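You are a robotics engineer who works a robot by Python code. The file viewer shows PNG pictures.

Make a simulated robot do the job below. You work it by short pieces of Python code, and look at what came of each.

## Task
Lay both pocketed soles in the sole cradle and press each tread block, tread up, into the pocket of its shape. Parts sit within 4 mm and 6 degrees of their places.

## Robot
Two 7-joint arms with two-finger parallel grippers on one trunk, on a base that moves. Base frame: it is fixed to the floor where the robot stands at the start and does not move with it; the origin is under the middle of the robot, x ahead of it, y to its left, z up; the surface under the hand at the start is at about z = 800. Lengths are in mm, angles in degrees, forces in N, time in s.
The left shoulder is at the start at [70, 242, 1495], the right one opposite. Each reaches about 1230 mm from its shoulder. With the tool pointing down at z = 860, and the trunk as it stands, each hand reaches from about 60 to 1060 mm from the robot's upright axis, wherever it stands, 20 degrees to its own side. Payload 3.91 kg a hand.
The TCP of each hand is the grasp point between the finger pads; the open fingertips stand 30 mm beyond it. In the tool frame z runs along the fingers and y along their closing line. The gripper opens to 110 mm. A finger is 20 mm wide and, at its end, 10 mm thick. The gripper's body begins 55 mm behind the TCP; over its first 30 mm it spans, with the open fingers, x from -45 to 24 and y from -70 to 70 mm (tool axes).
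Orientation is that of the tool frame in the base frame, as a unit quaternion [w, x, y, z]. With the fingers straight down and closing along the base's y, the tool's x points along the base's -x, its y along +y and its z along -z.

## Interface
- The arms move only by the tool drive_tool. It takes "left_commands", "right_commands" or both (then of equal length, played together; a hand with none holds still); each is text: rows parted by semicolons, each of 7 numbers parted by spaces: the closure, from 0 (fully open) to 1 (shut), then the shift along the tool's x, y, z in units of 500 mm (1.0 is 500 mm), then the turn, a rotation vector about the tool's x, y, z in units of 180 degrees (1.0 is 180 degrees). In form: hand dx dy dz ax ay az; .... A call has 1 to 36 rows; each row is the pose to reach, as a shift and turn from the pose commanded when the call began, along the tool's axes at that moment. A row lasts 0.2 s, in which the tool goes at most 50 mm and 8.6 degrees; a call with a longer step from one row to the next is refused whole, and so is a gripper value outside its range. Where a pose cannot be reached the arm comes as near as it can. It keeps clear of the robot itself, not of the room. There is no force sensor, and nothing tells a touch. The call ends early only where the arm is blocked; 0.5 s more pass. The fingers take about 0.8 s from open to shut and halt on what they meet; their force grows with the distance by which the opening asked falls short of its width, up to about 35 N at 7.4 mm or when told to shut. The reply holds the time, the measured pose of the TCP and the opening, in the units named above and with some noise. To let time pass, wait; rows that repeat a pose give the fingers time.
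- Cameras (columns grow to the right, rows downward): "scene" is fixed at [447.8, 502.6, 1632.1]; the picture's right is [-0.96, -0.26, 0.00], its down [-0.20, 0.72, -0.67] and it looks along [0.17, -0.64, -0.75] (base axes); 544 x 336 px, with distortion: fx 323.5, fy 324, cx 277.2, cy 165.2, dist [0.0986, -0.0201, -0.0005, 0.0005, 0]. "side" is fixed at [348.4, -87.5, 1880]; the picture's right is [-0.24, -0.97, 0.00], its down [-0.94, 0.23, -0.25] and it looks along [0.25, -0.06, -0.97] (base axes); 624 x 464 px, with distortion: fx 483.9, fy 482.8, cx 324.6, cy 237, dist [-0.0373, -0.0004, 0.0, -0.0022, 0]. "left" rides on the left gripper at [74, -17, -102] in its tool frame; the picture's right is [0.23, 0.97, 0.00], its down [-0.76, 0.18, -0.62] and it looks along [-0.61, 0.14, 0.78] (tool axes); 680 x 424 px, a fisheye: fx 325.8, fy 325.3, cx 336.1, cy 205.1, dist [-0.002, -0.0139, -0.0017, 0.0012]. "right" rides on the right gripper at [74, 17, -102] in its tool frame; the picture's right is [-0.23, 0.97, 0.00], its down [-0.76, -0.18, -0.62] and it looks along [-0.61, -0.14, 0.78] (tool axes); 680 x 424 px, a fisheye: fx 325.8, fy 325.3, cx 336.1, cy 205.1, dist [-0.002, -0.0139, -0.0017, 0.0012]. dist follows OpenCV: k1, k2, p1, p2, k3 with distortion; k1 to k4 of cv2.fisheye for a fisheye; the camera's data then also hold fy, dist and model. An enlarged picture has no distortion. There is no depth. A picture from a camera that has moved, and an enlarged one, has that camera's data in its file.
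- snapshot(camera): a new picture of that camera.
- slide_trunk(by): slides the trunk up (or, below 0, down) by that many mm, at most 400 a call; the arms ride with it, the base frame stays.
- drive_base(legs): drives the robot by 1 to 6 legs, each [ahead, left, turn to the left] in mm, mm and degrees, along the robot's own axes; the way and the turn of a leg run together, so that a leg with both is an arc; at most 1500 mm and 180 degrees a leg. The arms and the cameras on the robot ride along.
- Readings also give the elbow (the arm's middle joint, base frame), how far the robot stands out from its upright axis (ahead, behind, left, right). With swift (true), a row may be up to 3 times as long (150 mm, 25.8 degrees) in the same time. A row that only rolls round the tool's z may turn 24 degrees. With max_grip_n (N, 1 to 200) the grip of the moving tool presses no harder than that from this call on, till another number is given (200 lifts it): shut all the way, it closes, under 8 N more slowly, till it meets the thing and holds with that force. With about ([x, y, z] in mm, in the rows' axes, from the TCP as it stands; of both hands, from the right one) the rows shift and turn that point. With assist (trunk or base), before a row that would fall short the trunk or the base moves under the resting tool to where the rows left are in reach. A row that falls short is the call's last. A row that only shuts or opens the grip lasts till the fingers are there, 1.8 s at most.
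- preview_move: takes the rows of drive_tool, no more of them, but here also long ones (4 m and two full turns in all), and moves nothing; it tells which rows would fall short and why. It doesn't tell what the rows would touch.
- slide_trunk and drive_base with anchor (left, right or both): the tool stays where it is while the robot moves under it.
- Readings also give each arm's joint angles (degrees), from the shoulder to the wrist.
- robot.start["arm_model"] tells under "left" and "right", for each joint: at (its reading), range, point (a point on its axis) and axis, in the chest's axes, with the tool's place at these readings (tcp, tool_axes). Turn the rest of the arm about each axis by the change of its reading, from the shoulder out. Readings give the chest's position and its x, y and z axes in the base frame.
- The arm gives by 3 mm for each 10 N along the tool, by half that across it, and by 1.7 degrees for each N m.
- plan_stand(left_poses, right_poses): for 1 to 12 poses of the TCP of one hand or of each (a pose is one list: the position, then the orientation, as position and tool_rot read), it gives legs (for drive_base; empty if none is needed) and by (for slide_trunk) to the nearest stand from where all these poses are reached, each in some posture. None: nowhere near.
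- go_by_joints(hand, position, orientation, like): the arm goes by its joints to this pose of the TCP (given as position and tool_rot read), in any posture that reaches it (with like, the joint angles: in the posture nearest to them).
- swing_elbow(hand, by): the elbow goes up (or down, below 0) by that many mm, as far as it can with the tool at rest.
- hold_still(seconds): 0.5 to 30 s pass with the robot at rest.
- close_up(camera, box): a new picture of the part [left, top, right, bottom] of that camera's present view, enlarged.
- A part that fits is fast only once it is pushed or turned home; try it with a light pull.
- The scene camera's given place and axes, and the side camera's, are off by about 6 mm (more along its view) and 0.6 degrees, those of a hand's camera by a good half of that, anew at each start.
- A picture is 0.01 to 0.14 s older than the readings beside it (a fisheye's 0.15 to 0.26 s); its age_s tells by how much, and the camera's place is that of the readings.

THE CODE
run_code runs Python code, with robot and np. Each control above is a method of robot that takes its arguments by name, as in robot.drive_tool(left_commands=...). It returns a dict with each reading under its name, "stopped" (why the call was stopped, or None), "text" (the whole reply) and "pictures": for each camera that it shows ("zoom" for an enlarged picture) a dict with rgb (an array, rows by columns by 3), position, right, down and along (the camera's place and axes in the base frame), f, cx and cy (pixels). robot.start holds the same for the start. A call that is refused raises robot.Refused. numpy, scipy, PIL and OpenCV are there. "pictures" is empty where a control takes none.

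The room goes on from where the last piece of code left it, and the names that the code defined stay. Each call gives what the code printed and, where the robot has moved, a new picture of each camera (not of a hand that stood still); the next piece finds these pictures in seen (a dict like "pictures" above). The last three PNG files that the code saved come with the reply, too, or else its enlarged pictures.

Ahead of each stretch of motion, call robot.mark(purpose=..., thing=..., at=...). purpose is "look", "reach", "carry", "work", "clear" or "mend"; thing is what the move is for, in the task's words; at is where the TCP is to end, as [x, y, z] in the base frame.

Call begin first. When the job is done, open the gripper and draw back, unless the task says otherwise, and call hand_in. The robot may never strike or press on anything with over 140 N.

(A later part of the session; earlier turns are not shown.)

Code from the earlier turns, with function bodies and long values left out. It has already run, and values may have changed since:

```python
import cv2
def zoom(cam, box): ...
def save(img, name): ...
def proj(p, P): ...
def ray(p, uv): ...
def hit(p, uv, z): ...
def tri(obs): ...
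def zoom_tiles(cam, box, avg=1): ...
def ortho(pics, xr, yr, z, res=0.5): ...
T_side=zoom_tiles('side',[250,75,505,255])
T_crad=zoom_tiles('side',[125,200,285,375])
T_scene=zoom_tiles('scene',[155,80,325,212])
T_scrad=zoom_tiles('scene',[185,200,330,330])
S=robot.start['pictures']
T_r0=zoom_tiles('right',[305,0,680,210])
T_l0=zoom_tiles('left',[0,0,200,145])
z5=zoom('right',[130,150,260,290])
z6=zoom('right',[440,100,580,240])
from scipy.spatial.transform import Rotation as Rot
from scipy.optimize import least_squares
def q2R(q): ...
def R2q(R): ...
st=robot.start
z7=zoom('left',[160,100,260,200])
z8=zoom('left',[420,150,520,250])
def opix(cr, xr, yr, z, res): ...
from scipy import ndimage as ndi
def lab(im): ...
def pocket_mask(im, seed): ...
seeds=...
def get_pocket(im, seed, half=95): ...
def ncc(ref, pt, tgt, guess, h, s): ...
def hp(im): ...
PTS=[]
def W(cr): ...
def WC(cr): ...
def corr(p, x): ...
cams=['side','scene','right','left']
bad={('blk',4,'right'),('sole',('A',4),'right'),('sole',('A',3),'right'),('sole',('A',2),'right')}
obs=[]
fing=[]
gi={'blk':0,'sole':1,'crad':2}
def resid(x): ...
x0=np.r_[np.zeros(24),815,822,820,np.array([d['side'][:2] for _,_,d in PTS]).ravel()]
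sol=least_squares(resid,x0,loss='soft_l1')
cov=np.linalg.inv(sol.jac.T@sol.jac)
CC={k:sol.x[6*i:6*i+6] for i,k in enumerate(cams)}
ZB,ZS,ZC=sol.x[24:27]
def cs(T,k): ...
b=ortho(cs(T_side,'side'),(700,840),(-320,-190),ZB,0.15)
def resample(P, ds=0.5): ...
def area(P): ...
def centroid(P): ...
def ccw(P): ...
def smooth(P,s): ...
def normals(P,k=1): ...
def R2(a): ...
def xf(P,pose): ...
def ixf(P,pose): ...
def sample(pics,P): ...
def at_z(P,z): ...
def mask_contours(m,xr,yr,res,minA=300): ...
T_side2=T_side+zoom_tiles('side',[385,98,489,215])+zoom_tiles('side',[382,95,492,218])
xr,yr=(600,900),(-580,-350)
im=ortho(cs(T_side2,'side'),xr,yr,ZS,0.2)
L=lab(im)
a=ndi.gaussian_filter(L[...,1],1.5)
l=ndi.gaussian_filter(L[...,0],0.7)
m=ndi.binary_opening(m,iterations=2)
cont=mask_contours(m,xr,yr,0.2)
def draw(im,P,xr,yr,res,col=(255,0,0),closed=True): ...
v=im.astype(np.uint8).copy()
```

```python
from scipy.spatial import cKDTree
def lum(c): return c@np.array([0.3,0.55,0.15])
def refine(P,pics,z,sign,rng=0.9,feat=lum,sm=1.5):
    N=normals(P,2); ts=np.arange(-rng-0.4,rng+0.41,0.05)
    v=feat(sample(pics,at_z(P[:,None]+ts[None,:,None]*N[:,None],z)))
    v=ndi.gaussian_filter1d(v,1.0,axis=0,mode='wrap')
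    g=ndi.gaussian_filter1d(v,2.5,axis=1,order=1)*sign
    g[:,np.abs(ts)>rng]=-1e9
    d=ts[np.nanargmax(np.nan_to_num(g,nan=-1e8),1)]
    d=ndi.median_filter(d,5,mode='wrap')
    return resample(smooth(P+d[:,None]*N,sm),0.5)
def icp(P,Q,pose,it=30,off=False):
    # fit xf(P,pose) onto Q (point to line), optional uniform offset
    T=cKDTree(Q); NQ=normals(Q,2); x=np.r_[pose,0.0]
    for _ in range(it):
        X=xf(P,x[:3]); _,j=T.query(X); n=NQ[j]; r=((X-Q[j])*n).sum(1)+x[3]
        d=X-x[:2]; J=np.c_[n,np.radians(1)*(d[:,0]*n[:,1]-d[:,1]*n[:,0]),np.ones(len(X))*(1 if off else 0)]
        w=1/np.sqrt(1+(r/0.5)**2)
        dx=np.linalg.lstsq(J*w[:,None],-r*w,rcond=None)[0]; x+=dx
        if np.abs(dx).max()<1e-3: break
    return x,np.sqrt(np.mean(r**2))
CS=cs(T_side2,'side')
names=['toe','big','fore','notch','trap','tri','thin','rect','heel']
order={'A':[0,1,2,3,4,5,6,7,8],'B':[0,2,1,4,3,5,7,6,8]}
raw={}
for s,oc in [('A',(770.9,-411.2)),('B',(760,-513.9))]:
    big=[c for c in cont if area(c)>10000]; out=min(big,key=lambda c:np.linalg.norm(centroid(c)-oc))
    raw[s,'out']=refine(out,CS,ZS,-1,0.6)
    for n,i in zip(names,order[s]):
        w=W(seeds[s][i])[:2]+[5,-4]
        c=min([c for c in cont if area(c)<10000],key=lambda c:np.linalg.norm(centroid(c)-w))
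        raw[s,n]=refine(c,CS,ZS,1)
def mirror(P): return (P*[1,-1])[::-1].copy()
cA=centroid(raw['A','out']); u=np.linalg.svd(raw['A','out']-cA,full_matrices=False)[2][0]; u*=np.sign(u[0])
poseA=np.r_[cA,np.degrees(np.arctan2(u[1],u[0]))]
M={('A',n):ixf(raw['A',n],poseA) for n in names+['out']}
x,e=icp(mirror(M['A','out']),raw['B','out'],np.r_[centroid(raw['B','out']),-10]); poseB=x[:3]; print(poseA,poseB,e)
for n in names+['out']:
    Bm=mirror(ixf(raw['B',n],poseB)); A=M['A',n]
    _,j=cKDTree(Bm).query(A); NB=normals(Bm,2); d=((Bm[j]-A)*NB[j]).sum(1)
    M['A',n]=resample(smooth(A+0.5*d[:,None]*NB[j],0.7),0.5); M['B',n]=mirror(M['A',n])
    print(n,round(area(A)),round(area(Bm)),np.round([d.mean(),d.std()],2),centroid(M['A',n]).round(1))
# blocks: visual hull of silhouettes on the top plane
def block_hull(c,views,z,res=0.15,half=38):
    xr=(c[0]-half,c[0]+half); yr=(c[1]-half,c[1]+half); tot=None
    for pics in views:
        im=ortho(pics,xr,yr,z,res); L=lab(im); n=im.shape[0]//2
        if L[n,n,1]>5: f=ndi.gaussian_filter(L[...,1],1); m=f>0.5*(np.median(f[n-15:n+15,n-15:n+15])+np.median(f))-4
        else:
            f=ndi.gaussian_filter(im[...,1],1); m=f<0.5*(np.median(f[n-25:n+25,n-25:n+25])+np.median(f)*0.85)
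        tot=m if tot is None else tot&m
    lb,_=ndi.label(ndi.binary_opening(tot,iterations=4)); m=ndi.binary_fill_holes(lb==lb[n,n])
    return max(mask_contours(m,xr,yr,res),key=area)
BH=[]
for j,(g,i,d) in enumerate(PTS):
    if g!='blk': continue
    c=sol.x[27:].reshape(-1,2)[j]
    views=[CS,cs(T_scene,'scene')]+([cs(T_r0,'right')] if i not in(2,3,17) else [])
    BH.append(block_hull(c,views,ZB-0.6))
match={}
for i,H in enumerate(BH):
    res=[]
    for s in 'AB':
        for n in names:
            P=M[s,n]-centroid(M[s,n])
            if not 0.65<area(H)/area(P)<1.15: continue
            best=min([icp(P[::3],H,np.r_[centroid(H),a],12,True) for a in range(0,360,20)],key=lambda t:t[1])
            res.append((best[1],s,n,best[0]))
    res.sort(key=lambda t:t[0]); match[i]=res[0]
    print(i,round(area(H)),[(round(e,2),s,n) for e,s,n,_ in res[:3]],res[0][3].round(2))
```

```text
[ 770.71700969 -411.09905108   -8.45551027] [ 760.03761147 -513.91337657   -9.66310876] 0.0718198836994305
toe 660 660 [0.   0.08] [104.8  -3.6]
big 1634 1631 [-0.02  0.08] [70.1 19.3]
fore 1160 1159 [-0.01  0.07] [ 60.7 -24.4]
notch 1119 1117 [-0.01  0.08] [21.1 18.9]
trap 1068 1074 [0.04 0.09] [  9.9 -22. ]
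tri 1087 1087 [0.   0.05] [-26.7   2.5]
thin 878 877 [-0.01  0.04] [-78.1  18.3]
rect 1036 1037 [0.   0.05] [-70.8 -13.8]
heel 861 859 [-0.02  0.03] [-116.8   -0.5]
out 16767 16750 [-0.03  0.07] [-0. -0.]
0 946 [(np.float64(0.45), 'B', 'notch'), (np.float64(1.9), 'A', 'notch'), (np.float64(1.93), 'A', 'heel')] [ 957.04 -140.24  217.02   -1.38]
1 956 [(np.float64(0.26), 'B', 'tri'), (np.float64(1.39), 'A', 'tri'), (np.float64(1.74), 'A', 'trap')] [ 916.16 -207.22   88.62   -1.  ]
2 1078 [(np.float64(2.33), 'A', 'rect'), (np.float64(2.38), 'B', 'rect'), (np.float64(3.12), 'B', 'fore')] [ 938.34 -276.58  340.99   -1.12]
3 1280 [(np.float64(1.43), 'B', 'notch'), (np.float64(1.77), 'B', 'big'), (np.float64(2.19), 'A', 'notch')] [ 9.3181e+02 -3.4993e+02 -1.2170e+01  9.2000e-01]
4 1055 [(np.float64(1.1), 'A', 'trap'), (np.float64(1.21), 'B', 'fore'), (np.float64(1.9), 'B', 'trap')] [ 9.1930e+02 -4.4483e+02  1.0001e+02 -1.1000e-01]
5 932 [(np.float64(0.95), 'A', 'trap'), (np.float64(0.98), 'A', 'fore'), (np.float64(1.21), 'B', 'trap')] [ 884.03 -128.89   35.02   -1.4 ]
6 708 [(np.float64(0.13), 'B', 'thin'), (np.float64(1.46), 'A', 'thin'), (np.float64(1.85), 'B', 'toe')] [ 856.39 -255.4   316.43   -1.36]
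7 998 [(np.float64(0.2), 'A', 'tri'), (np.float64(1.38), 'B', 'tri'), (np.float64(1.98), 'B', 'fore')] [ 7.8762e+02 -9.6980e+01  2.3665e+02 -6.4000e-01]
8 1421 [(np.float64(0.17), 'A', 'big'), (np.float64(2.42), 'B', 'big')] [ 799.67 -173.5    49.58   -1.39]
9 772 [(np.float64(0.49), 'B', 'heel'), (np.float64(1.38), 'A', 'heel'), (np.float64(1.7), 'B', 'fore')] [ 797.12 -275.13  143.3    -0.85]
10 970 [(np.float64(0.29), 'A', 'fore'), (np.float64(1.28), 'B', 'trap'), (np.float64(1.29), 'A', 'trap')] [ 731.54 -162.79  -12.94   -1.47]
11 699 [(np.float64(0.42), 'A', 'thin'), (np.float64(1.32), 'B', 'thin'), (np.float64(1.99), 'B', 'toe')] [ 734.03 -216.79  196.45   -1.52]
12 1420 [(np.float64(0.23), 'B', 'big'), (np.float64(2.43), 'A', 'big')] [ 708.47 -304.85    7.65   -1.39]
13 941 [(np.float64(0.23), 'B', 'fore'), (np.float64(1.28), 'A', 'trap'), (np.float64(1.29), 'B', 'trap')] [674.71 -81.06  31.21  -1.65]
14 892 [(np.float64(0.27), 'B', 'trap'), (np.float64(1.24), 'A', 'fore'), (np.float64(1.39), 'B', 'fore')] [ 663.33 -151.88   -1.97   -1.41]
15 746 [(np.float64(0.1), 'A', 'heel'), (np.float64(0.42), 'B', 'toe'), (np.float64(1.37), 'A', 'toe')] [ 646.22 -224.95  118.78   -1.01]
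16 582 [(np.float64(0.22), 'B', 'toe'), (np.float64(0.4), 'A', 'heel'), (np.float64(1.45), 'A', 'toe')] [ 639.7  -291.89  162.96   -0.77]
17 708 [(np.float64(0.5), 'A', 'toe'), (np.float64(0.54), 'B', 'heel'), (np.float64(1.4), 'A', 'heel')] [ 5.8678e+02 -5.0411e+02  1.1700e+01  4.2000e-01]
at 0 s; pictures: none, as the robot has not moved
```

```python
def offset(P,d):
    res=0.05; lo=P.min(0)-abs(d)-3; sz=((P.max(0)+abs(d)+3-lo)/res).astype(int)
    m=np.zeros((sz[1],sz[0]),np.uint8); cv2.fillPoly(m,[np.round((P-lo)/res*16).astype(np.int32)],1,cv2.LINE_8,4)
    sd=cv2.distanceTransform(1-m,cv2.DIST_L2,5 if False else cv2.DIST_MASK_PRECISE)-cv2.distanceTransform(m,cv2.DIST_L2,cv2.DIST_MASK_PRECISE)
    c=max(cv2.findContours((sd*res<d).astype(np.uint8),cv2.RETR_EXTERNAL,cv2.CHAIN_APPROX_NONE)[0],key=len)[:,0,:]*res+lo
    return resample(smooth(resample(ccw(c),0.25),1.0),0.5)
PC={(s,n):centroid(M[s,n]) for s in 'AB' for n in names}
BO={k:offset(M[k]-PC[k],-1.3) for k in PC}
ORANGE=('toe','tri','heel')
def f_black(c): return -np.sqrt(np.maximum(c[...,0]*0.5+c[...,1]*0.3+c[...,2]*0.2,0))
def f_orange(c): return (c[...,0]-c[...,1])/np.sqrt(c[...,0]+c[...,1]+10)
def fit_prism(key,pose,views,zt,zb,rngs=(3,1.5,0.8),free=(),O_=None,vis=None,verbose=False):
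    P=(BO[key] if O_ is None else O_); N=normals(P,2)[::2]; P=P[::2]; feat=f_orange if key[1] in ORANGE else f_black
    x=np.r_[pose,0,0,0].astype(float)
    for rng in rngs:
        ts=np.arange(-rng-0.5,rng+0.51,0.06); JJ=[];rr=[];ww=[]
        Nw=N@R2(x[2]).T; X=xf(P,x[:3])+x[3]*Nw
        for pics in views:
            c=pics[0]['position']; hv=c[:2]-X; k=(hv*Nw).sum(1)/(c[2]-zt)
            z=np.where(k>0,zb+x[5],zt+x[4])
            Q=np.concatenate([X[:,None]+ts[None,:,None]*Nw[:,None],np.broadcast_to(z[:,None,None],(len(X),len(ts),1))],-1)
            v=feat(sample(pics,Q)); ok=~np.isnan(v).any(1); v=np.nan_to_num(v)
            if vis is not None: ok&=vis(c,np.c_[X,z])
            g=-ndi.gaussian_filter1d(v,3,axis=1,order=1); g[:,np.abs(ts)>rng]=0
            j=g.argmax(1); gm=g.max(1); d=ts[j]; ok&=(np.abs(d)<rng-0.07)&(gm>0)
            if not ok.any(): continue
            w=np.clip(gm/np.percentile(gm[ok],75),0,1)*ok
            dd=X-x[:2]
            J=np.c_[Nw,np.radians(1)*(dd[:,0]*Nw[:,1]-dd[:,1]*Nw[:,0]),np.ones(len(X)),-k*(k<=0),-k*(k>0)]
            JJ.append(J);rr.append(d);ww.append(w)
        J=np.vstack(JJ);r=np.concatenate(rr);w=np.concatenate(ww); idx=[0,1,2]+list(free); J=J[:,idx]
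        dx=np.zeros(len(idx))
        for it in range(15):
            e=r-J@dx; w2=w/np.sqrt(1+(e/max(0.15,rng*0.2))**2)**(1 if it<5 else 2)
            dx=np.linalg.lstsq(J*w2[:,None],r*w2,rcond=None)[0]
        x[idx]+=dx
    e=r-J@dx
    return x, float(np.mean((np.abs(e)<0.3)&(w>0.2)))
assign=['B notch','B tri','A rect','A notch','B rect','A trap','B thin','A tri','A big','B heel','A fore','A thin','B big','B fore','B trap','A heel','B toe','A toe']
assign=[tuple(a.split()) for a in assign]
V0=[CS,cs(T_scene,'scene'),cs(T_r0,'right'),cs(T_l0,'left')]
BP={}
for i,key in enumerate(assign):
    views=[V0[0],V0[1]]+([V0[2]] if i not in (2,3,17) else [])+([V0[3]] if i<11 else [])
    if match[i][1:3]==key and i!=2: cands=[(key,match[i][3][:3])]
    else:
        c0=sol.x[27:].reshape(-1,2)[i]
        cands=[((s,key[1]),np.r_[c0,a]) for s in 'AB' for a in range(0,360,15)]
        sc=[(fit_prism(k,p,views[:1],ZB-0.8,802,(4,2,1)),k) for k,p in cands]; sc.sort(key=lambda t:-t[0][1])
        print('  ',[(k,x[:3].round(0).tolist(),round(q,2)) for (x,q),k in sc[:6]])
        cands=[(sc[0][1],sc[0][0][0][:3])]
    k,p=cands[0]; assign[i]=k
    x,q=fit_prism(k,p,views,ZB-0.8,802,(2,1.2,0.8),free=(3,4,5)); print(i,k,x.round(2),round(q,2))
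    BP[k]=x[:3]
xr,yr=(540,1010),(-610,-10)
v=((ortho(CS,xr,yr,ZB-0.8,0.35)/255)**0.65*255).astype(np.uint8)
for k in BP:
    draw(v,xf(BO[k],BP[k]),xr,yr,0.35); cv2.putText(v,k[0]+k[1],(int((yr[1]-BP[k][1])/0.35)-30,int((xr[1]-BP[k][0])/0.35)),0,0.6,(255,255,0),1,cv2.LINE_AA)
save(v,'a.png')
```

```text
0 ('B', 'notch') [ 9.5766e+02 -1.3968e+02  2.1677e+02  7.5000e-01 -8.5000e-01  6.5000e-01] 0.64
1 ('B', 'tri') [ 9.1653e+02 -2.0754e+02  8.8790e+01  1.2100e+00 -1.2700e+00  4.4000e-01] 0.7
   [(('B', 'rect'), [934.0, -275.0, -15.0], 0.5), (('B', 'rect'), [934.0, -275.0, 345.0], 0.5), (('B', 'rect'), [934.0, -275.0, 345.0], 0.49), (('A', 'rect'), [935.0, -275.0, 163.0], 0.42), (('A', 'rect'), [936.0, -275.0, 163.0], 0.4), (('B', 'rect'), [937.0, -276.0, 168.0], 0.39)]
2 ('B', 'rect') [ 9.3510e+02 -2.7556e+02 -1.4610e+01  6.2000e-01 -1.2800e+00 -2.0000e-01] 0.75
   [(('B', 'notch'), [930.0, -354.0, 150.0], 0.54), (('B', 'notch'), [930.0, -354.0, 150.0], 0.53), (('B', 'notch'), [931.0, -351.0, 150.0], 0.48), (('A', 'notch'), [932.0, -353.0, 248.0], 0.44), (('A', 'notch'), [932.0, -353.0, 248.0], 0.42), (('A', 'notch'), [932.0, -351.0, 248.0], 0.38)]
3 ('B', 'notch') [ 9.3064e+02 -3.5377e+02  1.4993e+02 -1.0000e-01 -1.2400e+00 -5.2000e-01] 0.38
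   [(('A', 'rect'), [922.0, -446.0, 86.0], 0.46), (('A', 'rect'), [922.0, -446.0, 86.0], 0.46), (('A', 'rect'), [922.0, -446.0, 86.0], 0.46), (('B', 'rect'), [922.0, -445.0, 273.0], 0.41), (('B', 'rect'), [922.0, -444.0, 273.0], 0.41), (('A', 'rect'), [921.0, -444.0, 269.0], 0.39)]
4 ('A', 'rect') [ 9.2224e+02 -4.4645e+02  8.6250e+01  6.5000e-01 -1.3600e+00 -1.3000e-01] 0.7
5 ('A', 'trap') [ 8.8482e+02 -1.2863e+02  3.5620e+01  4.7000e-01 -3.4000e-01 -0.0000e+00] 0.76
6 ('B', 'thin') [ 8.5677e+02 -2.5548e+02  3.1598e+02  4.1000e-01 -4.1000e-01  2.0000e-02] 0.84
7 ('A', 'tri') [ 7.8828e+02 -9.7260e+01  2.3638e+02  7.3000e-01 -2.8000e-01  4.5000e-01] 0.9
8 ('A', 'big') [ 7.9997e+02 -1.7346e+02  5.0010e+01  6.9000e-01 -8.1000e-01  5.2000e-01] 0.87
9 ('B', 'heel') [ 7.9787e+02 -2.7556e+02  1.4623e+02  9.7000e-01 -1.0100e+00  4.0000e-02] 0.76
10 ('A', 'fore') [ 7.3169e+02 -1.6266e+02 -1.3150e+01  5.5000e-01 -5.4000e-01  1.1000e-01] 0.87
11 ('A', 'thin') [ 7.3443e+02 -2.1648e+02  1.9603e+02  4.4000e-01 -4.2000e-01 -1.1000e-01] 0.79
12 ('B', 'big') [ 7.0896e+02 -3.0496e+02  7.4100e+00  5.5000e-01 -6.0000e-01  3.0000e-02] 0.79
13 ('B', 'fore') [ 6.7479e+02 -8.0450e+01  3.1390e+01  7.2000e-01 -8.3000e-01  2.3000e-01] 0.72
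14 ('B', 'trap') [ 6.6347e+02 -1.5172e+02 -2.4000e+00  6.4000e-01 -6.7000e-01  1.9000e-01] 0.84
15 ('A', 'heel') [ 6.4620e+02 -2.2534e+02  1.1925e+02  9.1000e-01 -6.3000e-01  4.0000e-02] 0.83
16 ('B', 'toe') [ 6.3992e+02 -2.9216e+02  1.6376e+02  8.2000e-01 -8.4000e-01  4.5000e-01] 0.94
17 ('A', 'toe') [ 5.8801e+02 -5.0715e+02  6.9400e+00  1.0000e+00 -1.2500e+00  1.8000e-01] 0.92
at 0 s; pictures: a.png
```

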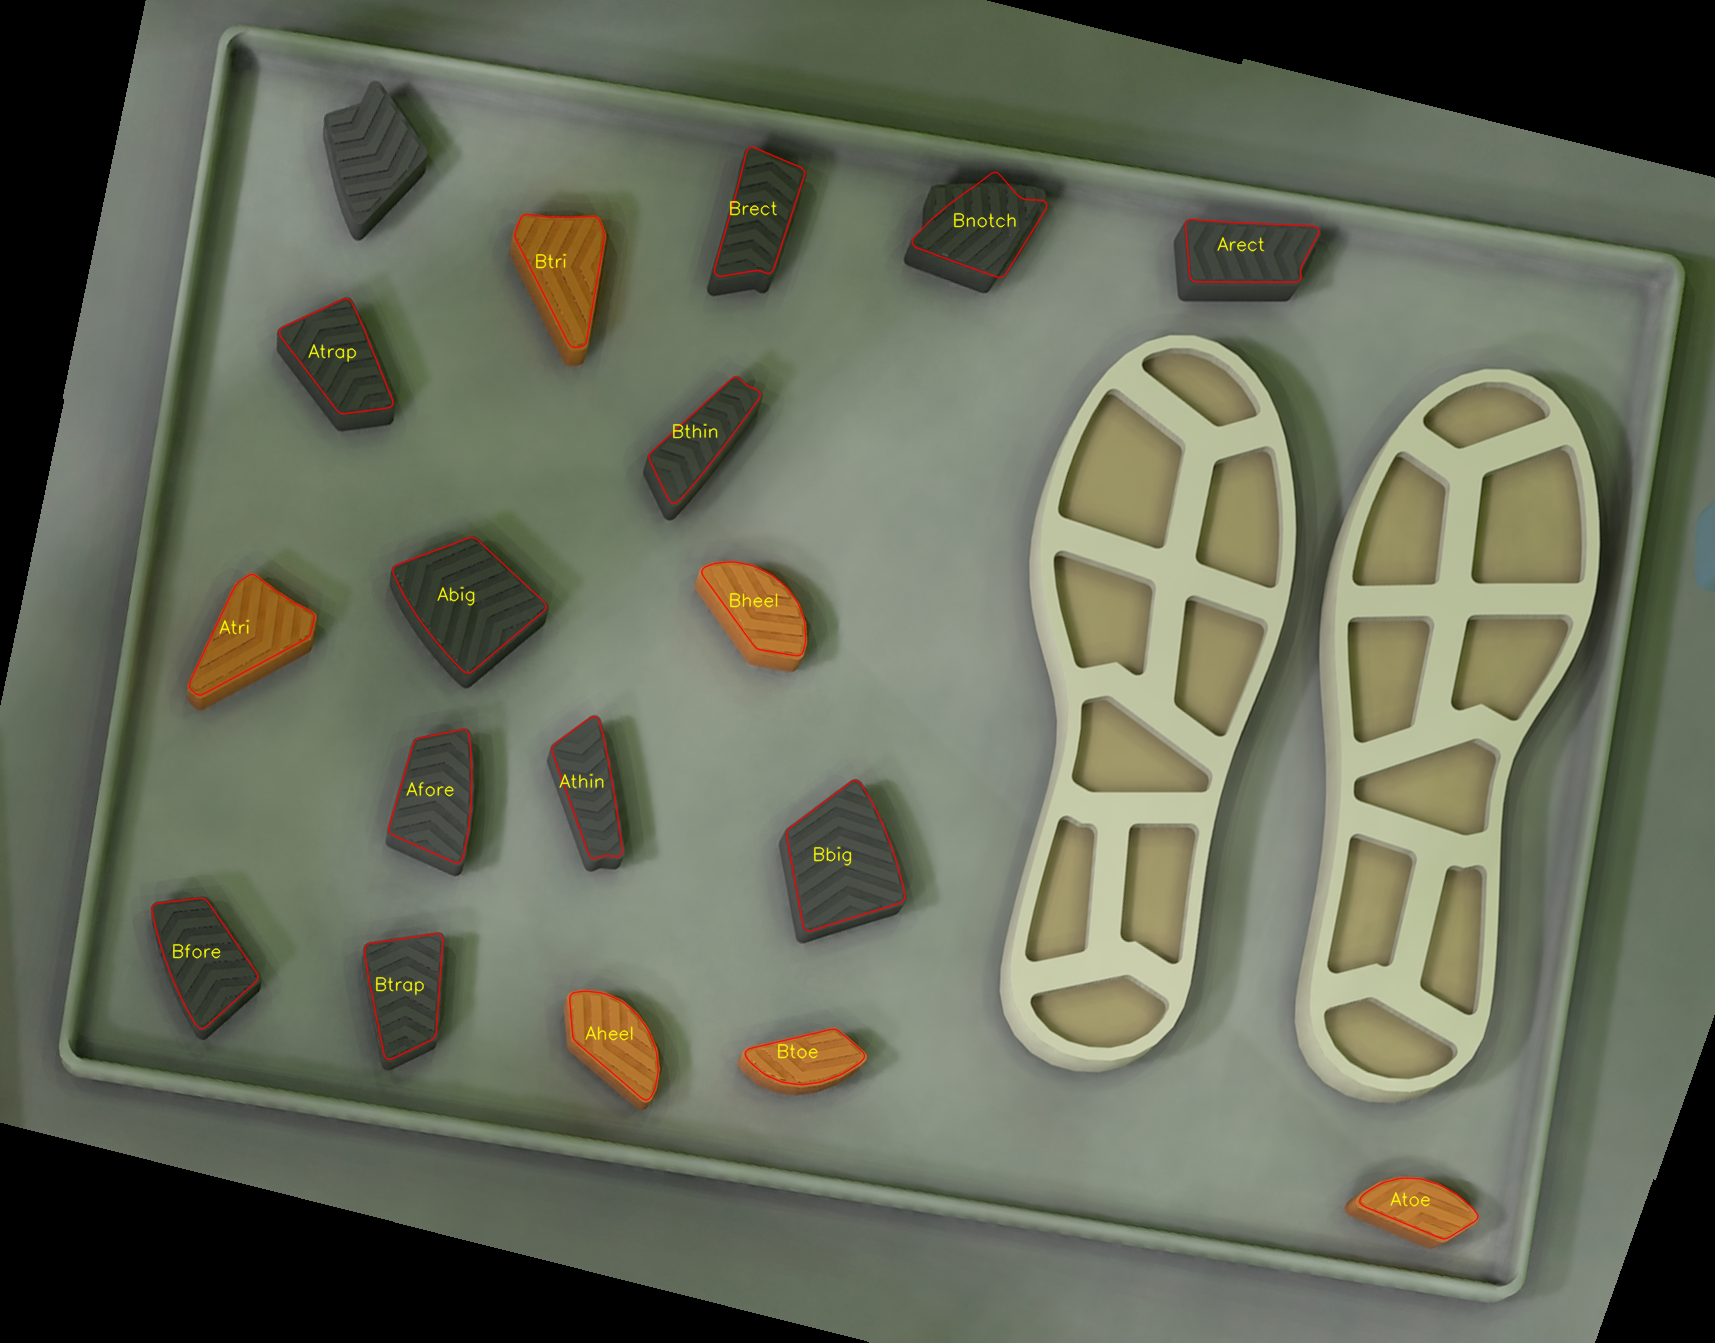

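```python
BO={k:offset(M[k]-PC[k],-0.7) for k in PC}
assign[3]=('A','notch'); BP['A','notch']=np.array([932,-353,248.]); BP['B','notch']=np.array([957.66,-139.68,216.8])
for i,k in enumerate(assign):
    views=[V0[0],V0[1]]+([V0[2]] if i not in (2,3,17) else [])+([V0[3]] if i<11 else [])
    x,q=fit_prism(k,BP[k],views,812.9,802.2,(2.5,1.2,0.8,0.6)); BP[k]=x[:3]; print(i,k,x[:3].round(2),round(q,2))
# recesses
CR=cs(T_crad,'side'); CR2=cs(T_scrad,'scene')
xr,yr=(420,750),(-10,280)
im=ortho(CR,xr,yr,ZC,0.3)
RC={}
for s,g in [('A',(590,80,3)),('B',(583,197,3))]:
    P=xf(offset(M[s,'out'],1.0),g)
    for rng in (8,4,2):
        Q=refine(P,CR,ZC,1,rng,feat=lambda c:np.log(lum(c)+5),sm=3); x,e=icp(M[s,'out'],Q,g,off=True); g=x[:3]; P=xf(offset(M[s,'out'],1.0),g)
    print(s,x.round(2),round(e,2)); RC[s]=g; raw[s,'rec']=Q
v=im.astype(np.uint8).copy()
for s in 'AB': draw(v,xf(M[s,'out'],RC[s]),xr,yr,0.3)
save(v,'a.png')
Sc={k:corr(S[k],CC[k]) for k in cams}
print('table corners',hit(Sc['side'],[[469,38],[566,258],[10,431],[0,160]],800).round())
print('table corners',hit(Sc['scene'],[[209,78],[348,94]],800).round())
# shelf front edge = intersection of two planes
def plane(p,a,b):
    n=np.cross(ray(p,a),ray(p,b)); n/=np.linalg.norm(n); return n,n@p['position']
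n1,d1=plane(Sc['side'],[0,115],[430,2]); n2,d2=plane(Sc['scene'],[0,235],[204,0])
for y in (400,0,-400): print('shelf lower edge',y,np.linalg.solve([n1,n2,[0,1,0]],[d1,d2,y]).round())
```

```text
0 ('B', 'notch') [ 957.7  -139.84  216.74] 0.66
1 ('B', 'tri') [ 916.13 -207.41   89.09] 0.58
2 ('B', 'rect') [ 934.9 -275.1  -14.5] 0.64
3 ('A', 'notch') [ 932.31 -351.61  248.4 ] 0.51
4 ('A', 'rect') [ 922.   -446.01   86.27] 0.62
5 ('A', 'trap') [ 884.84 -128.61   35.72] 0.78
6 ('B', 'thin') [ 856.83 -255.55  316.06] 0.87
7 ('A', 'tri') [788.42 -97.24 236.48] 0.61
8 ('A', 'big') [ 799.93 -173.5    50.  ] 0.88
9 ('B', 'heel') [ 797.69 -275.19  145.49] 0.55
10 ('A', 'fore') [ 731.71 -162.65  -13.19] 0.85
11 ('A', 'thin') [ 734.36 -216.47  195.96] 0.85
12 ('B', 'big') [ 708.95 -304.95    7.35] 0.78
13 ('B', 'fore') [674.83 -80.55  31.13] 0.79
14 ('B', 'trap') [ 663.49 -151.76   -2.33] 0.82
15 ('A', 'heel') [ 646.06 -225.85  117.16] 0.53
16 ('B', 'toe') [ 640.   -291.85  163.76] 0.79
17 ('A', 'toe') [ 588.18 -507.43    5.67] 0.57
A [589.77  73.22   3.77   0.94] 0.2
B [583.18 194.62   2.58   0.99] 0.08
table corners [[1060. -659.  800.]
 [ 441. -687.  800.]
 [ 374.  594.  800.]
 [1011.  566.  800.]]
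table corners [[1063. -642.  800.]
 [ 444. -681.  800.]]
shelf lower edge 400 [ 689.  400. 1398.]
shelf lower edge 0 [ 701.    0. 1409.]
shelf lower edge -400 [ 712. -400. 1420.]
at 0 s; pictures: a.png
```

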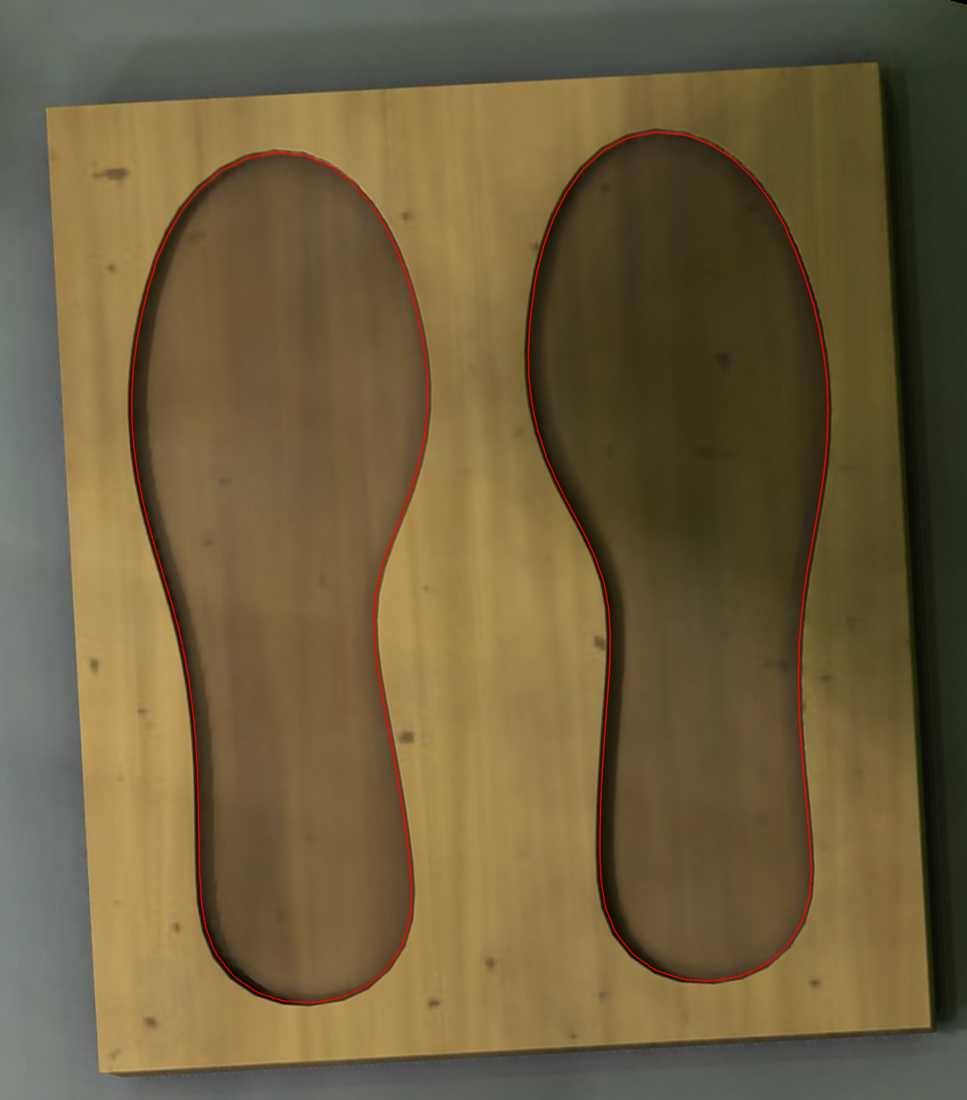

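```python
print('floor/wall',hit(Sc['side'],[[470,297],[500,380],[524,445]],0).round(), hit(Sc['scene'],[[339,202],[420,218]],0).round())
print('wall corner',tri([(Sc['side'],[469,38]),(Sc['scene'],[209,78])]))
# tray rim corners (top)
for a,b in [((199,47),(197,18)),((1450,243),(1452,205)),((1316,1135),(1322,1095)),((57,937),(54,906))]:
    o=[]
    for k,cr in (('side',a),('scene',b)):
        o.append((Sc[k],proj(S[k],W(cr))))
    print(tri(o))
def tool_R(psi): return Rot.from_euler('z',psi,degrees=True).as_matrix()@np.diag([-1.,1,-1])
def rows_for(cur,poses):
    p0,R0=cur; out=[]
    for g,p,R in poses:
        d=R0.T@(np.asarray(p)-p0)/500; a=Rot.from_matrix(R0.T@R).as_rotvec()/np.pi
        out.append(' '.join('%.6f'%v for v in [g,*d,*a]))
    return '; '.join(out)
cur=(np.array(st['right_position']),q2R(st['right_tool_rot']))
r=robot.preview_move(right_commands=rows_for(cur,[(0,[745,-408,900],tool_R(-8)),(0,[745,-408,838],tool_R(-8)),(0,[560,73,880],tool_R(3)),(0,[690,195,860],tool_R(3)),(0,[957,-140,838],tool_R(90))]))
print(r)
```

```text
floor/wall [[ 458. -702.    0.]
 [ 131. -714.    0.]
 [-111. -725.    0.]] [[ 373. -708.    0.]
 [ -91. -716.    0.]]
wall corner (array([1076.36776584, -671.17163408,  778.28914466]), [np.float64(1.9511010799326884), np.float64(1.9511010799322972)])
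(array([998.89108777, -93.12548215, 810.78464529]), [np.float64(0.5140778579491766), np.float64(0.5140778579486325)])
(array([ 917.41771939, -595.97145539,  813.07259172]), [np.float64(0.1321397287944266), np.float64(0.13213972879430058)])
(array([ 559.07560624, -540.57918368,  812.41288409]), [np.float64(0.2906848515211138), np.float64(0.2906848515211604)])
(array([641.23838544, -34.61322067, 806.74059476]), [np.float64(0.2527917908938445), np.float64(0.25279179089386045)])
{'stopped': None, 'text': 'every row is in reach', 'every row is in reach': '', 'pictures': {}}
at 0 s; pictures: scene, side
```

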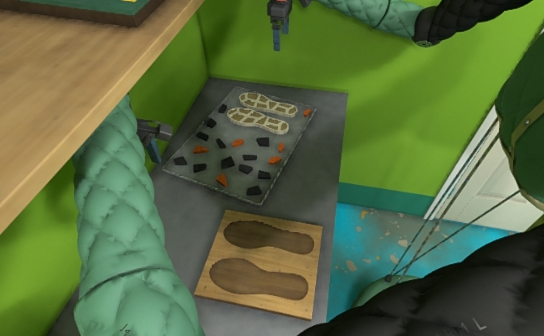

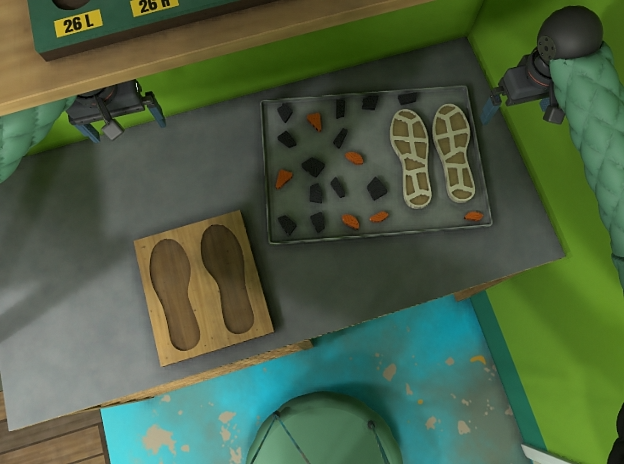

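```python
P=M['A','out']
for x in range(-70,11,5):
    s=P[np.abs(P[:,0]-x)<0.4]; print(x, s[:,1].max().round(1), s[:,1].min().round(1))
import matplotlib; matplotlib.use('Agg'); import matplotlib.pyplot as plt
fig,ax=plt.subplots(figsize=(18,7.5))
ax.plot(*P.T,'k')
for n in names:
    ax.plot(*M['A',n].T,'gray'); ax.plot(*(BO['A',n]+PC['A',n]).T,'b'); ax.plot(*PC['A',n],'r+')
ax.set_aspect(1); ax.set_xticks(range(-140,141,10)); ax.set_yticks(range(-60,61,10)); ax.grid(alpha=.3); plt.tight_layout(); plt.savefig('a.png',dpi=90); plt.close()
for n in names:
    B=BO['A',n]; ap=cv2.approxPolyDP(B.astype(np.float32).reshape(-1,1,2),0.45,True)[:,0]
    e=np.roll(ap,-1,0)-ap; L=np.linalg.norm(e,axis=1)
    print(n,[(round(float(l)),round(float(np.degrees(np.arctan2(-d[0],d[1]))),1),(p+d/2).round().tolist()) for p,d,l in zip(ap,e,L) if l>6])
```

```text
-70 31.0 -29.2
-65 30.3 -29.2
-60 29.7 -29.2
-55 29.0 -29.3
-50 28.3 -29.5
-45 27.6 -29.7
-40 26.9 -30.1
-35 26.3 -30.6
-30 25.9 -31.3
-25 25.8 -32.1
-20 25.8 -33.0
-15 26.3 -34.1
-10 27.3 -35.2
-5 28.8 -36.6
0 30.6 -37.8
5 32.8 -39.0
10 35.1 -40.1
Traceback (most recent call last):
  File "code18", line 5, in <module>
    import matplotlib; matplotlib.use('Agg'); import matplotlib.pyplot as plt
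    ^^^^^^^^^^^^^^^^^
ModuleNotFoundError: No module named 'matplotlib'
at 0 s; pictures: none, as the robot has not moved
```

```python
def pad_rects(c,th,w0,w1,t=10):
    # closing dir angle th, centre c, inner faces at w0 (neg) and w1
    out=[]
    for a,b in ((w0-t,w0),(w1,w1+t)):
        out.append(xf(np.array([[a,-10],[b,-10],[b,10],[a,10]],float),[c[0],c[1],th]))
    return out
def grasp_eval(B,th,s):
    Q=B@R2(th)  # x along closing, y along pad
    N=normals(Q,2)
    m=np.abs(Q[:,1]-s)<=10
    q=Q[m]; n=N[m]; hi=q[:,0].max(); lo=q[:,0].min()
    a=q[:,0]>hi-0.35; b=q[:,0]<lo+0.35
    ia=(q[a,1].min()-s,q[a,1].max()-s); ib=(q[b,1].min()-s,q[b,1].max()-s)
    na=np.degrees(np.arctan2(n[a,1],n[a,0])); nb=np.degrees(np.arctan2(n[b,1],-n[b,0]))
    return lo,hi,ia,ib,np.median(na),np.median(nb)
for n in names:
    B=BO['A',n]; ap=cv2.approxPolyDP(B.astype(np.float32).reshape(-1,1,2),0.45,True)[:,0]
    e=np.roll(ap,-1,0)-ap; L=np.linalg.norm(e,axis=1)
    print(n,[(round(float(l)),round(float(np.degrees(np.arctan2(-d[0],d[1]))),1),(p+d/2).round().tolist()) for p,d,l in zip(ap,e,L) if l>6])
xr,yr=(-145,145),(-70,70)
v=np.full((1450,700,3),255,np.uint8)
for g in range(-140,141,10):
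    draw(v,np.array([[g,-70],[g,70.]]),xr,yr,0.2,(225,225,225)); draw(v,np.array([[-145,g],[145,g]],float),xr,yr,0.2,(225,225,225))
draw(v,P,xr,yr,0.2,(0,0,0))
for n in names:
    draw(v,BO['A',n]+PC['A',n],xr,yr,0.2,(0,0,255)); draw(v,PC['A',n]+np.array([[1,0],[0,1],[-1,0],[0,-1]]),xr,yr,0.2)
save(v,'a.png')
```

```text
toe [(7, -47.2, [0.0, -16.0]), (7, -36.4, [5.0, -10.0]), (7, -23.7, [9.0, -4.0]), (7, -8.1, [11.0, 3.0]), (6, 7.8, [11.0, 9.0]), (7, 23.4, [9.0, 16.0]), (31, 150.3, [-5.0, 8.0]), (11, -153.8, [-10.0, -14.0])]
big [(28, -29.8, [21.0, -6.0]), (11, 64.8, [22.0, 12.0]), (14, 74.3, [10.0, 16.0]), (15, 81.2, [-4.0, 19.0]), (30, 170.1, [-21.0, 2.0]), (30, -93.0, [-5.0, -18.0])]
fore [(20, -84.4, [-8.0, -13.0]), (21, -74.9, [13.0, -10.0]), (16, 24.2, [22.0, 4.0]), (32, 87.0, [1.0, 13.0]), (26, 169.3, [-19.0, 0.0])]
notch [(28, -88.7, [-4.0, -16.0]), (30, -9.5, [16.0, 3.0]), (10, 104.5, [10.0, 18.0]), (26, 113.5, [-7.0, 12.0]), (11, -162.3, [-18.0, -1.0]), (7, 157.1, [-18.0, -10.0])]
trap [(24, -11.6, [18.0, -2.0]), (35, 91.8, [2.0, 12.0]), (15, 152.3, [-21.0, 3.0]), (31, -103.3, [-6.0, -11.0])]
tri [(42, -27.7, [8.0, -8.0]), (7, 17.5, [17.0, 14.0]), (11, 93.3, [9.0, 18.0]), (13, 87.3, [-3.0, 18.0]), (37, -172.0, [-12.0, -6.0])]
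thin [(16, -160.5, [-21.0, -0.0]), (39, -86.3, [3.0, -9.0]), (31, 82.9, [9.0, 7.0]), (15, 86.9, [-14.0, 10.0])]
rect [(43, -89.0, [-0.0, -11.0]), (19, 9.0, [21.0, 2.0]), (36, 94.1, [-1.0, 11.0]), (12, 156.2, [-22.0, -2.0])]
heel [(12, -24.2, [10.0, -14.0]), (30, 19.9, [8.0, 8.0]), (9, 144.8, [-7.0, 18.0]), (7, 162.7, [-10.0, 11.0]), (8, -162.3, [-10.0, -7.0]), (6, -144.2, [-7.0, -13.0]), (7, -127.8, [-2.0, -18.0])]
at 0 s; pictures: a.png
```

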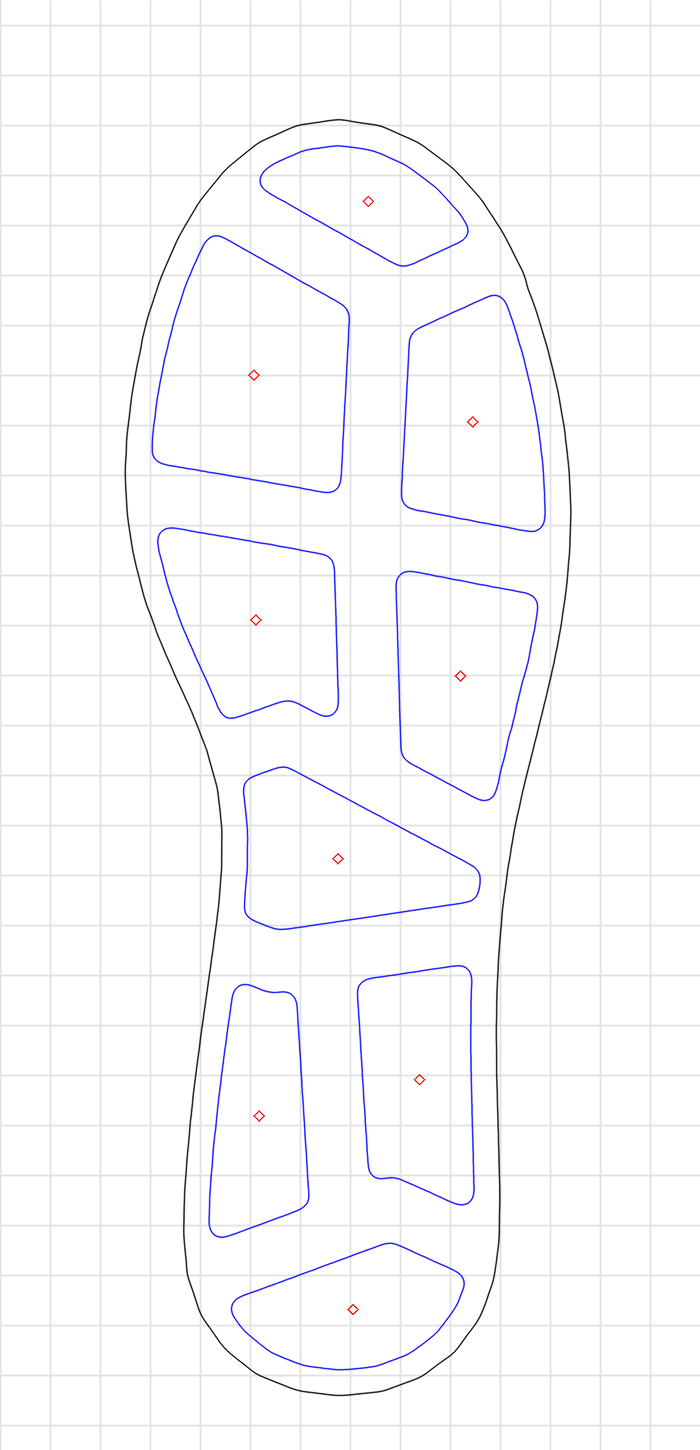

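```python
def sdist(rect,B):
    # min signed distance between rectangle outline and polygon B
    R_=resample(rect,0.5); Bc=B.astype(np.float32).reshape(-1,1,2)
    return min(-cv2.pointPolygonTest(Bc,(float(p[0]),float(p[1])),True) for p in R_)
def show(n,th,ss):
    for s in ss:
        lo,hi,ia,ib,na,nb=grasp_eval(BO['A',n],th,s)
        c=PC['A',n]+R2(th)@np.array([0,s])
        rc=pad_rects(c,th,lo,hi)
        cl={m:round(min(sdist(r,BO['A',m]+PC['A',m]) for r in rc),1) for m in names if m!=n}
        print(n,th,s,'w %.1f'%(hi-lo),np.round(ia,1),np.round(ib,1),round(na),round(nb),{k:v for k,v in cl.items() if v<7})
show('toe',-29.7,[-3,0,3]); show('heel',19.9,[-3,0,3]); show('big',87,[0,4,8]); show('big',84,[0,5]); show('fore',-10.7,[0,-3,-5,-7]); show('fore',87,[0,4,8]); show('fore',91,[0,4])
show('notch',-9.5,[0,-3,-6]); show('notch',-5,[0,-3]);show('notch',100,[-6]); show('trap',84,[0,-4]); show('trap',91.8,[0,-4]); show('thin',89,[0,4]); show('rect',92.5,[0]); show('rect',9,[0,-4,-7,-9]); show('tri',90,[0,2,4])
```

```text
toe -29.7 -3 w 18.3 [-3.1  4.4] [-8.6  9.8] 2 0 {'big': 2.1}
toe -29.7 0 w 18.3 [-6.1  1.4] [-9.6  9.8] 2 0 {'big': 2.1}
toe -29.7 3 w 18.3 [-9.1 -1.6] [-9.7  9.8] 2 0 {'big': 2.1}
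heel 19.9 -3 w 22.5 [-8.3  9.7] [-5.   3.9] 0 0 {'thin': 2.1, 'rect': 2.7}
heel 19.9 0 w 22.5 [-9.8  9.7] [-8.   0.9] 0 0 {'thin': 2.1, 'rect': 4.4}
heel 19.9 3 w 22.5 [-9.8  9.7] [-9.5 -2.1] 0 0 {'thin': 2.1, 'rect': 6.8}
big 87 0 w 37.8 [5.1 9.6] [-9.8  9.7] -4 0 {'fore': 2.2}
big 87 4 w 38.1 [4.1 9.6] [-9.8  9.7] -3 0 {'fore': 2.2}
big 87 8 w 38.1 [0.1 9.1] [-9.8  9.7] -2 0 {'fore': 2.2}
big 84 0 w 37.8 [3.1 9.6] [3.8 9.7] -3 -3 {'fore': 1.2}
big 84 5 w 38.2 [-1.4  9.6] [3.7 9.7] -1 -3 {'fore': 1.2}
fore -10.7 0 w 45.2 [-0.9  1. ] [-9.9  9.6] 0 0 {'toe': -1.1, 'trap': 2.1}
fore -10.7 -3 w 45.2 [2.1 4. ] [-9.9  9.6] 0 0 {'toe': 1.3, 'trap': 2.1}
fore -10.7 -5 w 45.2 [4.1 6. ] [-9.9  9.6] 0 0 {'toe': 3.2, 'trap': 2.1}
fore -10.7 -7 w 45.2 [6.1 8. ] [-9.3  9.6] 0 0 {'toe': 5.1, 'trap': 2.1}
fore 87 0 w 28.2 [-9.7  9.7] [ 7.5 10. ] 0 -7 {'big': 2.2}
fore 87 4 w 28.6 [-9.8  9.7] [7.  9.9] 0 -6 {'big': 2.2}
fore 87 8 w 28.9 [-9.8  8.2] [5.4 9.9] 0 -4 {'big': 2.2}
fore 91 0 w 28.2 [5.3 9.8] [ 6. 10.] -4 -5 {'big': 0.8}
fore 91 4 w 28.6 [4.3 9.7] [ 3.5 10. ] -4 -3 {'big': 0.9}
notch -9.5 0 w 35.6 [-9.7  9.8] [0.9 3.3] -1 1 {'big': 2.0, 'tri': -2.0}
notch -9.5 -3 w 35.6 [-8.2  9.8] [3.9 6.3] -1 1 {'big': 2.0, 'tri': -2.1}
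notch -9.5 -6 w 35.6 [-5.2  9.8] [6.9 9.3] -1 1 {'big': 2.0, 'tri': -2.1}
notch -5 0 w 36.2 [5.6 9.6] [2.4 4.4] -4 0 {'big': 0.5, 'tri': -1.2}
notch -5 -3 w 36.0 [5.6 9.6] [5.4 7.4] -5 0 {'big': 0.7, 'tri': -1.2}
notch 100 -6 w 33.8 [-9.6 -5.1] [-3.1  0.8] 4 5 {'big': 6.6, 'fore': 6.2, 'trap': 0.7}
trap 84 0 w 27.4 [-9.8 -7.8] [-9.9 -6.4] 8 6 {'notch': -0.0}
trap 84 -4 w 28.3 [-9.7 -7.3] [-9.8 -5.4] 8 3 {'notch': -0.4}
trap 91.8 0 w 27.7 [-9.6  9.9] [-9.9 -8.4] 0 12 {'notch': 2.2}
trap 91.8 -4 w 28.2 [-9.6  9.9] [-9.8 -7.3] 0 6 {'notch': 2.1}
thin 89 0 w 19.0 [4.8 9.8] [5.9 9.9] -3 -5 {'rect': 0.6}
thin 89 4 w 19.5 [4.8 9.8] [5.4 9.9] -3 -4 {'rect': 0.7}
rect 92.5 0 w 22.2 [-9.9  9.7] [-9.8  0.2] 1 2 {'thin': 1.8}
rect 9 0 w 47.6 [-9.8  7.8] [-6.  -3.6] -1 -1 {'tri': 2.0, 'heel': -3.7}
rect 9 -4 w 47.6 [-7.3  9.8] [-2.   0.4] -1 -1 {'tri': 2.0, 'heel': -1.5}
rect 9 -7 w 47.6 [-4.7  9.8] [1.  3.4] -1 -1 {'tri': 2.0, 'heel': 0.1}
rect 9 -9 w 47.5 [-2.7  9.8] [3.  5.4] -1 -1 {'tri': 2.1, 'heel': 1.2}
tri 90 0 w 47.1 [-9.8  9.6] [2.8 6.3] -3 2 {'trap': 1.7}
tri 90 2 w 47.1 [2.6 9.1] [0.8 4.3] -3 2 {'trap': 3.7}
tri 90 4 w 47.1 [0.6 7.1] [-1.2  2.3] -3 2 {'trap': 5.7}
at 0 s; pictures: none, as the robot has not moved
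```

```python
CMD={'p':np.array(st['right_position'],float),'psi':0.0,'open':110.0}
LOG=[]; LAST={'r':st}
def dense(wps,rad):
    # wps: arrays [x,y,z,psi,open]; round the corners
    wps=[np.asarray(w,float) for w in wps]; pts=[wps[0]]
    for i in range(1,len(wps)-1):
        a,b,c=wps[i-1:i+2]; la=np.linalg.norm((b-a)[:3]); lc=np.linalg.norm((c-b)[:3]); r=rad[i-1] if hasattr(rad,'__len__') else rad
        fa=min(r/max(la,1e-6),0.5 if i>1 else 0.75); fc=min(r/max(lc,1e-6),0.5 if i<len(wps)-2 else 0.75)
        p0=b+(a-b)*fa; p2=b+(c-b)*fc
        for t in np.linspace(0,1,12): pts.append((1-t)**2*p0+2*t*(1-t)*b+t*t*p2)
    pts.append(wps[-1]); return np.array(pts)
def timed(D,v=44,w=8.0,ease=2.0):
    ds=np.maximum(np.maximum(np.linalg.norm(np.diff(D[:,:3],axis=0),axis=1)/v,np.abs(np.diff(D[:,3]))/w),1e-6)
    s=np.r_[0,np.cumsum(ds)]; L=s[-1]
    n=1
    while True:
        k=np.arange(n)+0.5; vel=np.minimum(1,np.minimum(k/ease,(n-k)/ease))
        if vel.sum()>=L: break
        n+=1
    t=np.cumsum(vel)/vel.sum()*L
    return np.stack([np.interp(t,s,D[:,j]) for j in range(5)],1)
def here(): return np.r_[CMD['p'],CMD['psi'],CMD['open']]
def path(wps,rad=40,start=None,**k): return timed(dense([here() if start is None else start]+list(wps),rad),**k)
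def rows_txt(rows): return rows_for((CMD['p'],tool_R(CMD['psi'])),[(float(np.clip(1-r[4]/110,0,1)),r[:3],tool_R(r[3])) for r in rows])
def yaw_of(R): return np.degrees(np.arctan2(-R[0,1],R[1,1]))
def report(r):
    R=q2R(r['right_tool_rot']); p=np.array(r['right_position'])
    e=np.degrees(Rot.from_matrix(R@tool_R(CMD['psi']).T).as_rotvec())
    print('t',r['t'],'tcp',p,'err',(p-CMD['p']).round(2),'rot err',e.round(2),'open',r['right_opening'],'elbow',r['right_elbow'],'stopped',r['stopped'])
def run(rows,**kw):
    rows=np.asarray(rows,float)
    r=robot.drive_tool(right_commands=rows_txt(rows),**kw)
    CMD.update(p=rows[-1,:3].copy(),psi=rows[-1,3],open=rows[-1,4]); LAST['r']=r
    LOG.append((dict(CMD),{k:v for k,v in r.items() if k!='pictures'})); report(r)
    if r['stopped']: print(r['text'])
    return r
def sole_grasp(s,pose):
    sg=1 if s=='A' else -1
    c=xf(np.array([-36.5,-2.0*sg]),pose); return c,pose[2]-5.9*sg
c,psi=sole_grasp('B',poseB); print(c,psi)
rows=path([[c[0],c[1],885,psi,76]]); print(len(rows))
print(robot.preview_move(right_commands=rows_txt(rows))['text'])
robot.mark(purpose='reach',thing='pocketed sole',at=[c[0],c[1],838])
r=run(rows); print(r['text']); print(r['pictures'].keys())
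R=q2R(r['right_tool_rot']); t=np.array(r['right_position']); p=robot.snapshot(camera='right')['pictures']['right']
print(R.T@(p['position']-t), R.T@p['right'],R.T@p['along'])
```

```text
[ 724.39119193 -505.81505738] -3.763108762007416
7
every row is in reach
t 1.1 tcp [ 707.9 -539.6 1075.2] err [-16.49 -33.78 190.2 ] rot err [0.25 0.57 3.42] open 96.0 elbow [223.4, -628.8, 1146.9] stopped stopped in row 3 (right hand): the arm was blocked; the commanded pose is now the measured one
t: 1.1
left_position: [834.0, 153.6, 1119.4]
left_tool_rot: [-0.001, 0.0, 1.0, 0.002]
left_opening: 110.1
left_joint angles: [62.6, 35.2, -69.5, 91.7, 67.6, -94.0, 51.7]
left_elbow: [488.3, 522.9, 1292.5]
right_position: [707.9, -539.6, 1075.2]
right_tool_rot: [-0.005, 0.003, 1.0, 0.002]
right_opening: 96.0
right_joint angles: [18.1, 46.0, -9.4, 99.6, 49.7, -107.5, 14.5]
right_elbow: [223.4, -628.8, 1146.9]
right joints allow a turn about the tool's z of: [160.0, -200.0]
trunk travel left (down, up): [-940.0, 0.0]
robot x, y, heading: [-2.3, 1.7, -0.0]
stands out: [892.0, 270.0, 619.0, 722.0]
chest position: [14.5, -3.4, 1493.5]
chest axes: [[1.0, -0.0004, -0.009], [0.0004, 1.0, 0.0017], [0.009, -0.0017, 1.0]]
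stopped in row 3 (right hand): the arm was blocked; the commanded pose is now the measured one
t: 1.1
left_position: [834.0, 153.6, 1119.4]
left_tool_rot: [-0.001, 0.0, 1.0, 0.002]
left_opening: 110.1
left_joint angles: [62.6, 35.2, -69.5, 91.7, 67.6, -94.0, 51.7]
left_elbow: [488.3, 522.9, 1292.5]
right_position: [707.9, -539.6, 1075.2]
right_tool_rot: [-0.005, 0.003, 1.0, 0.002]
right_opening: 96.0
right_joint angles: [18.1, 46.0, -9.4, 99.6, 49.7, -107.5, 14.5]
right_elbow: [223.4, -628.8, 1146.9]
right joints allow a turn about the tool's z of: [160.0, -200.0]
trunk travel left (down, up): [-940.0, 0.0]
robot x, y, heading: [-2.3, 1.7, -0.0]
stands out: [892.0, 270.0, 619.0, 722.0]
chest position: [14.5, -3.4, 1493.5]
chest axes: [[1.0, -0.0004, -0.009], [0.0004, 1.0, 0.0017], [0.009, -0.0017, 1.0]]
stopped in row 3 (right hand): the arm was blocked; the commanded pose is now the measured one
dict_keys([])
[  72.84656923   18.0815701  -103.40490401] [-2.28247520e-01  9.73593083e-01 -7.20151434e-04] [-0.60869306 -0.1421095   0.78058712]
at 1 s; pictures: scene, right, side
```

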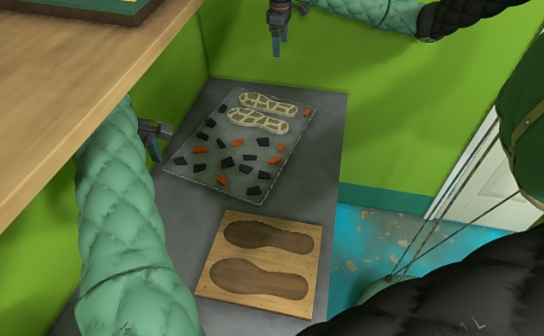

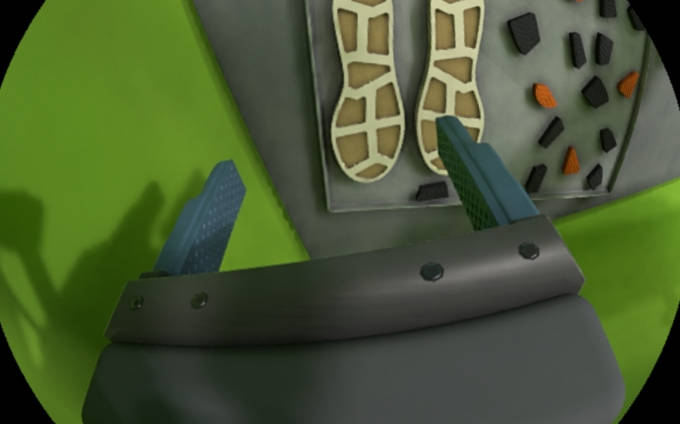

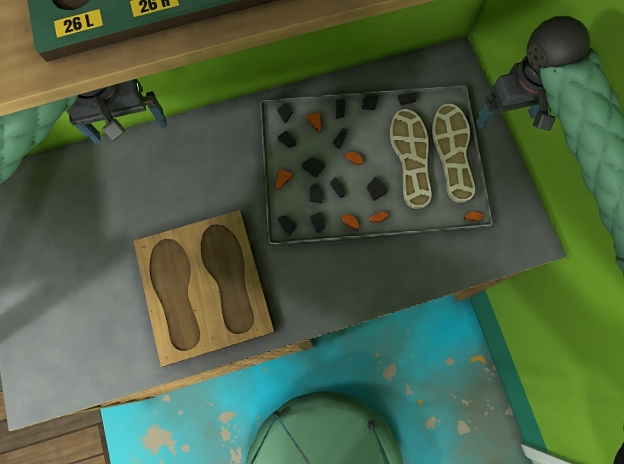

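```python
a=zoom('scene',[370,0,544,110]); b=zoom('side',[10,0,250,100]); c_=zoom('scene',[0,0,180,70])
```

```text
at 1 s; pictures: 081_zoom.png, 082_zoom.png, 083_zoom.png
```

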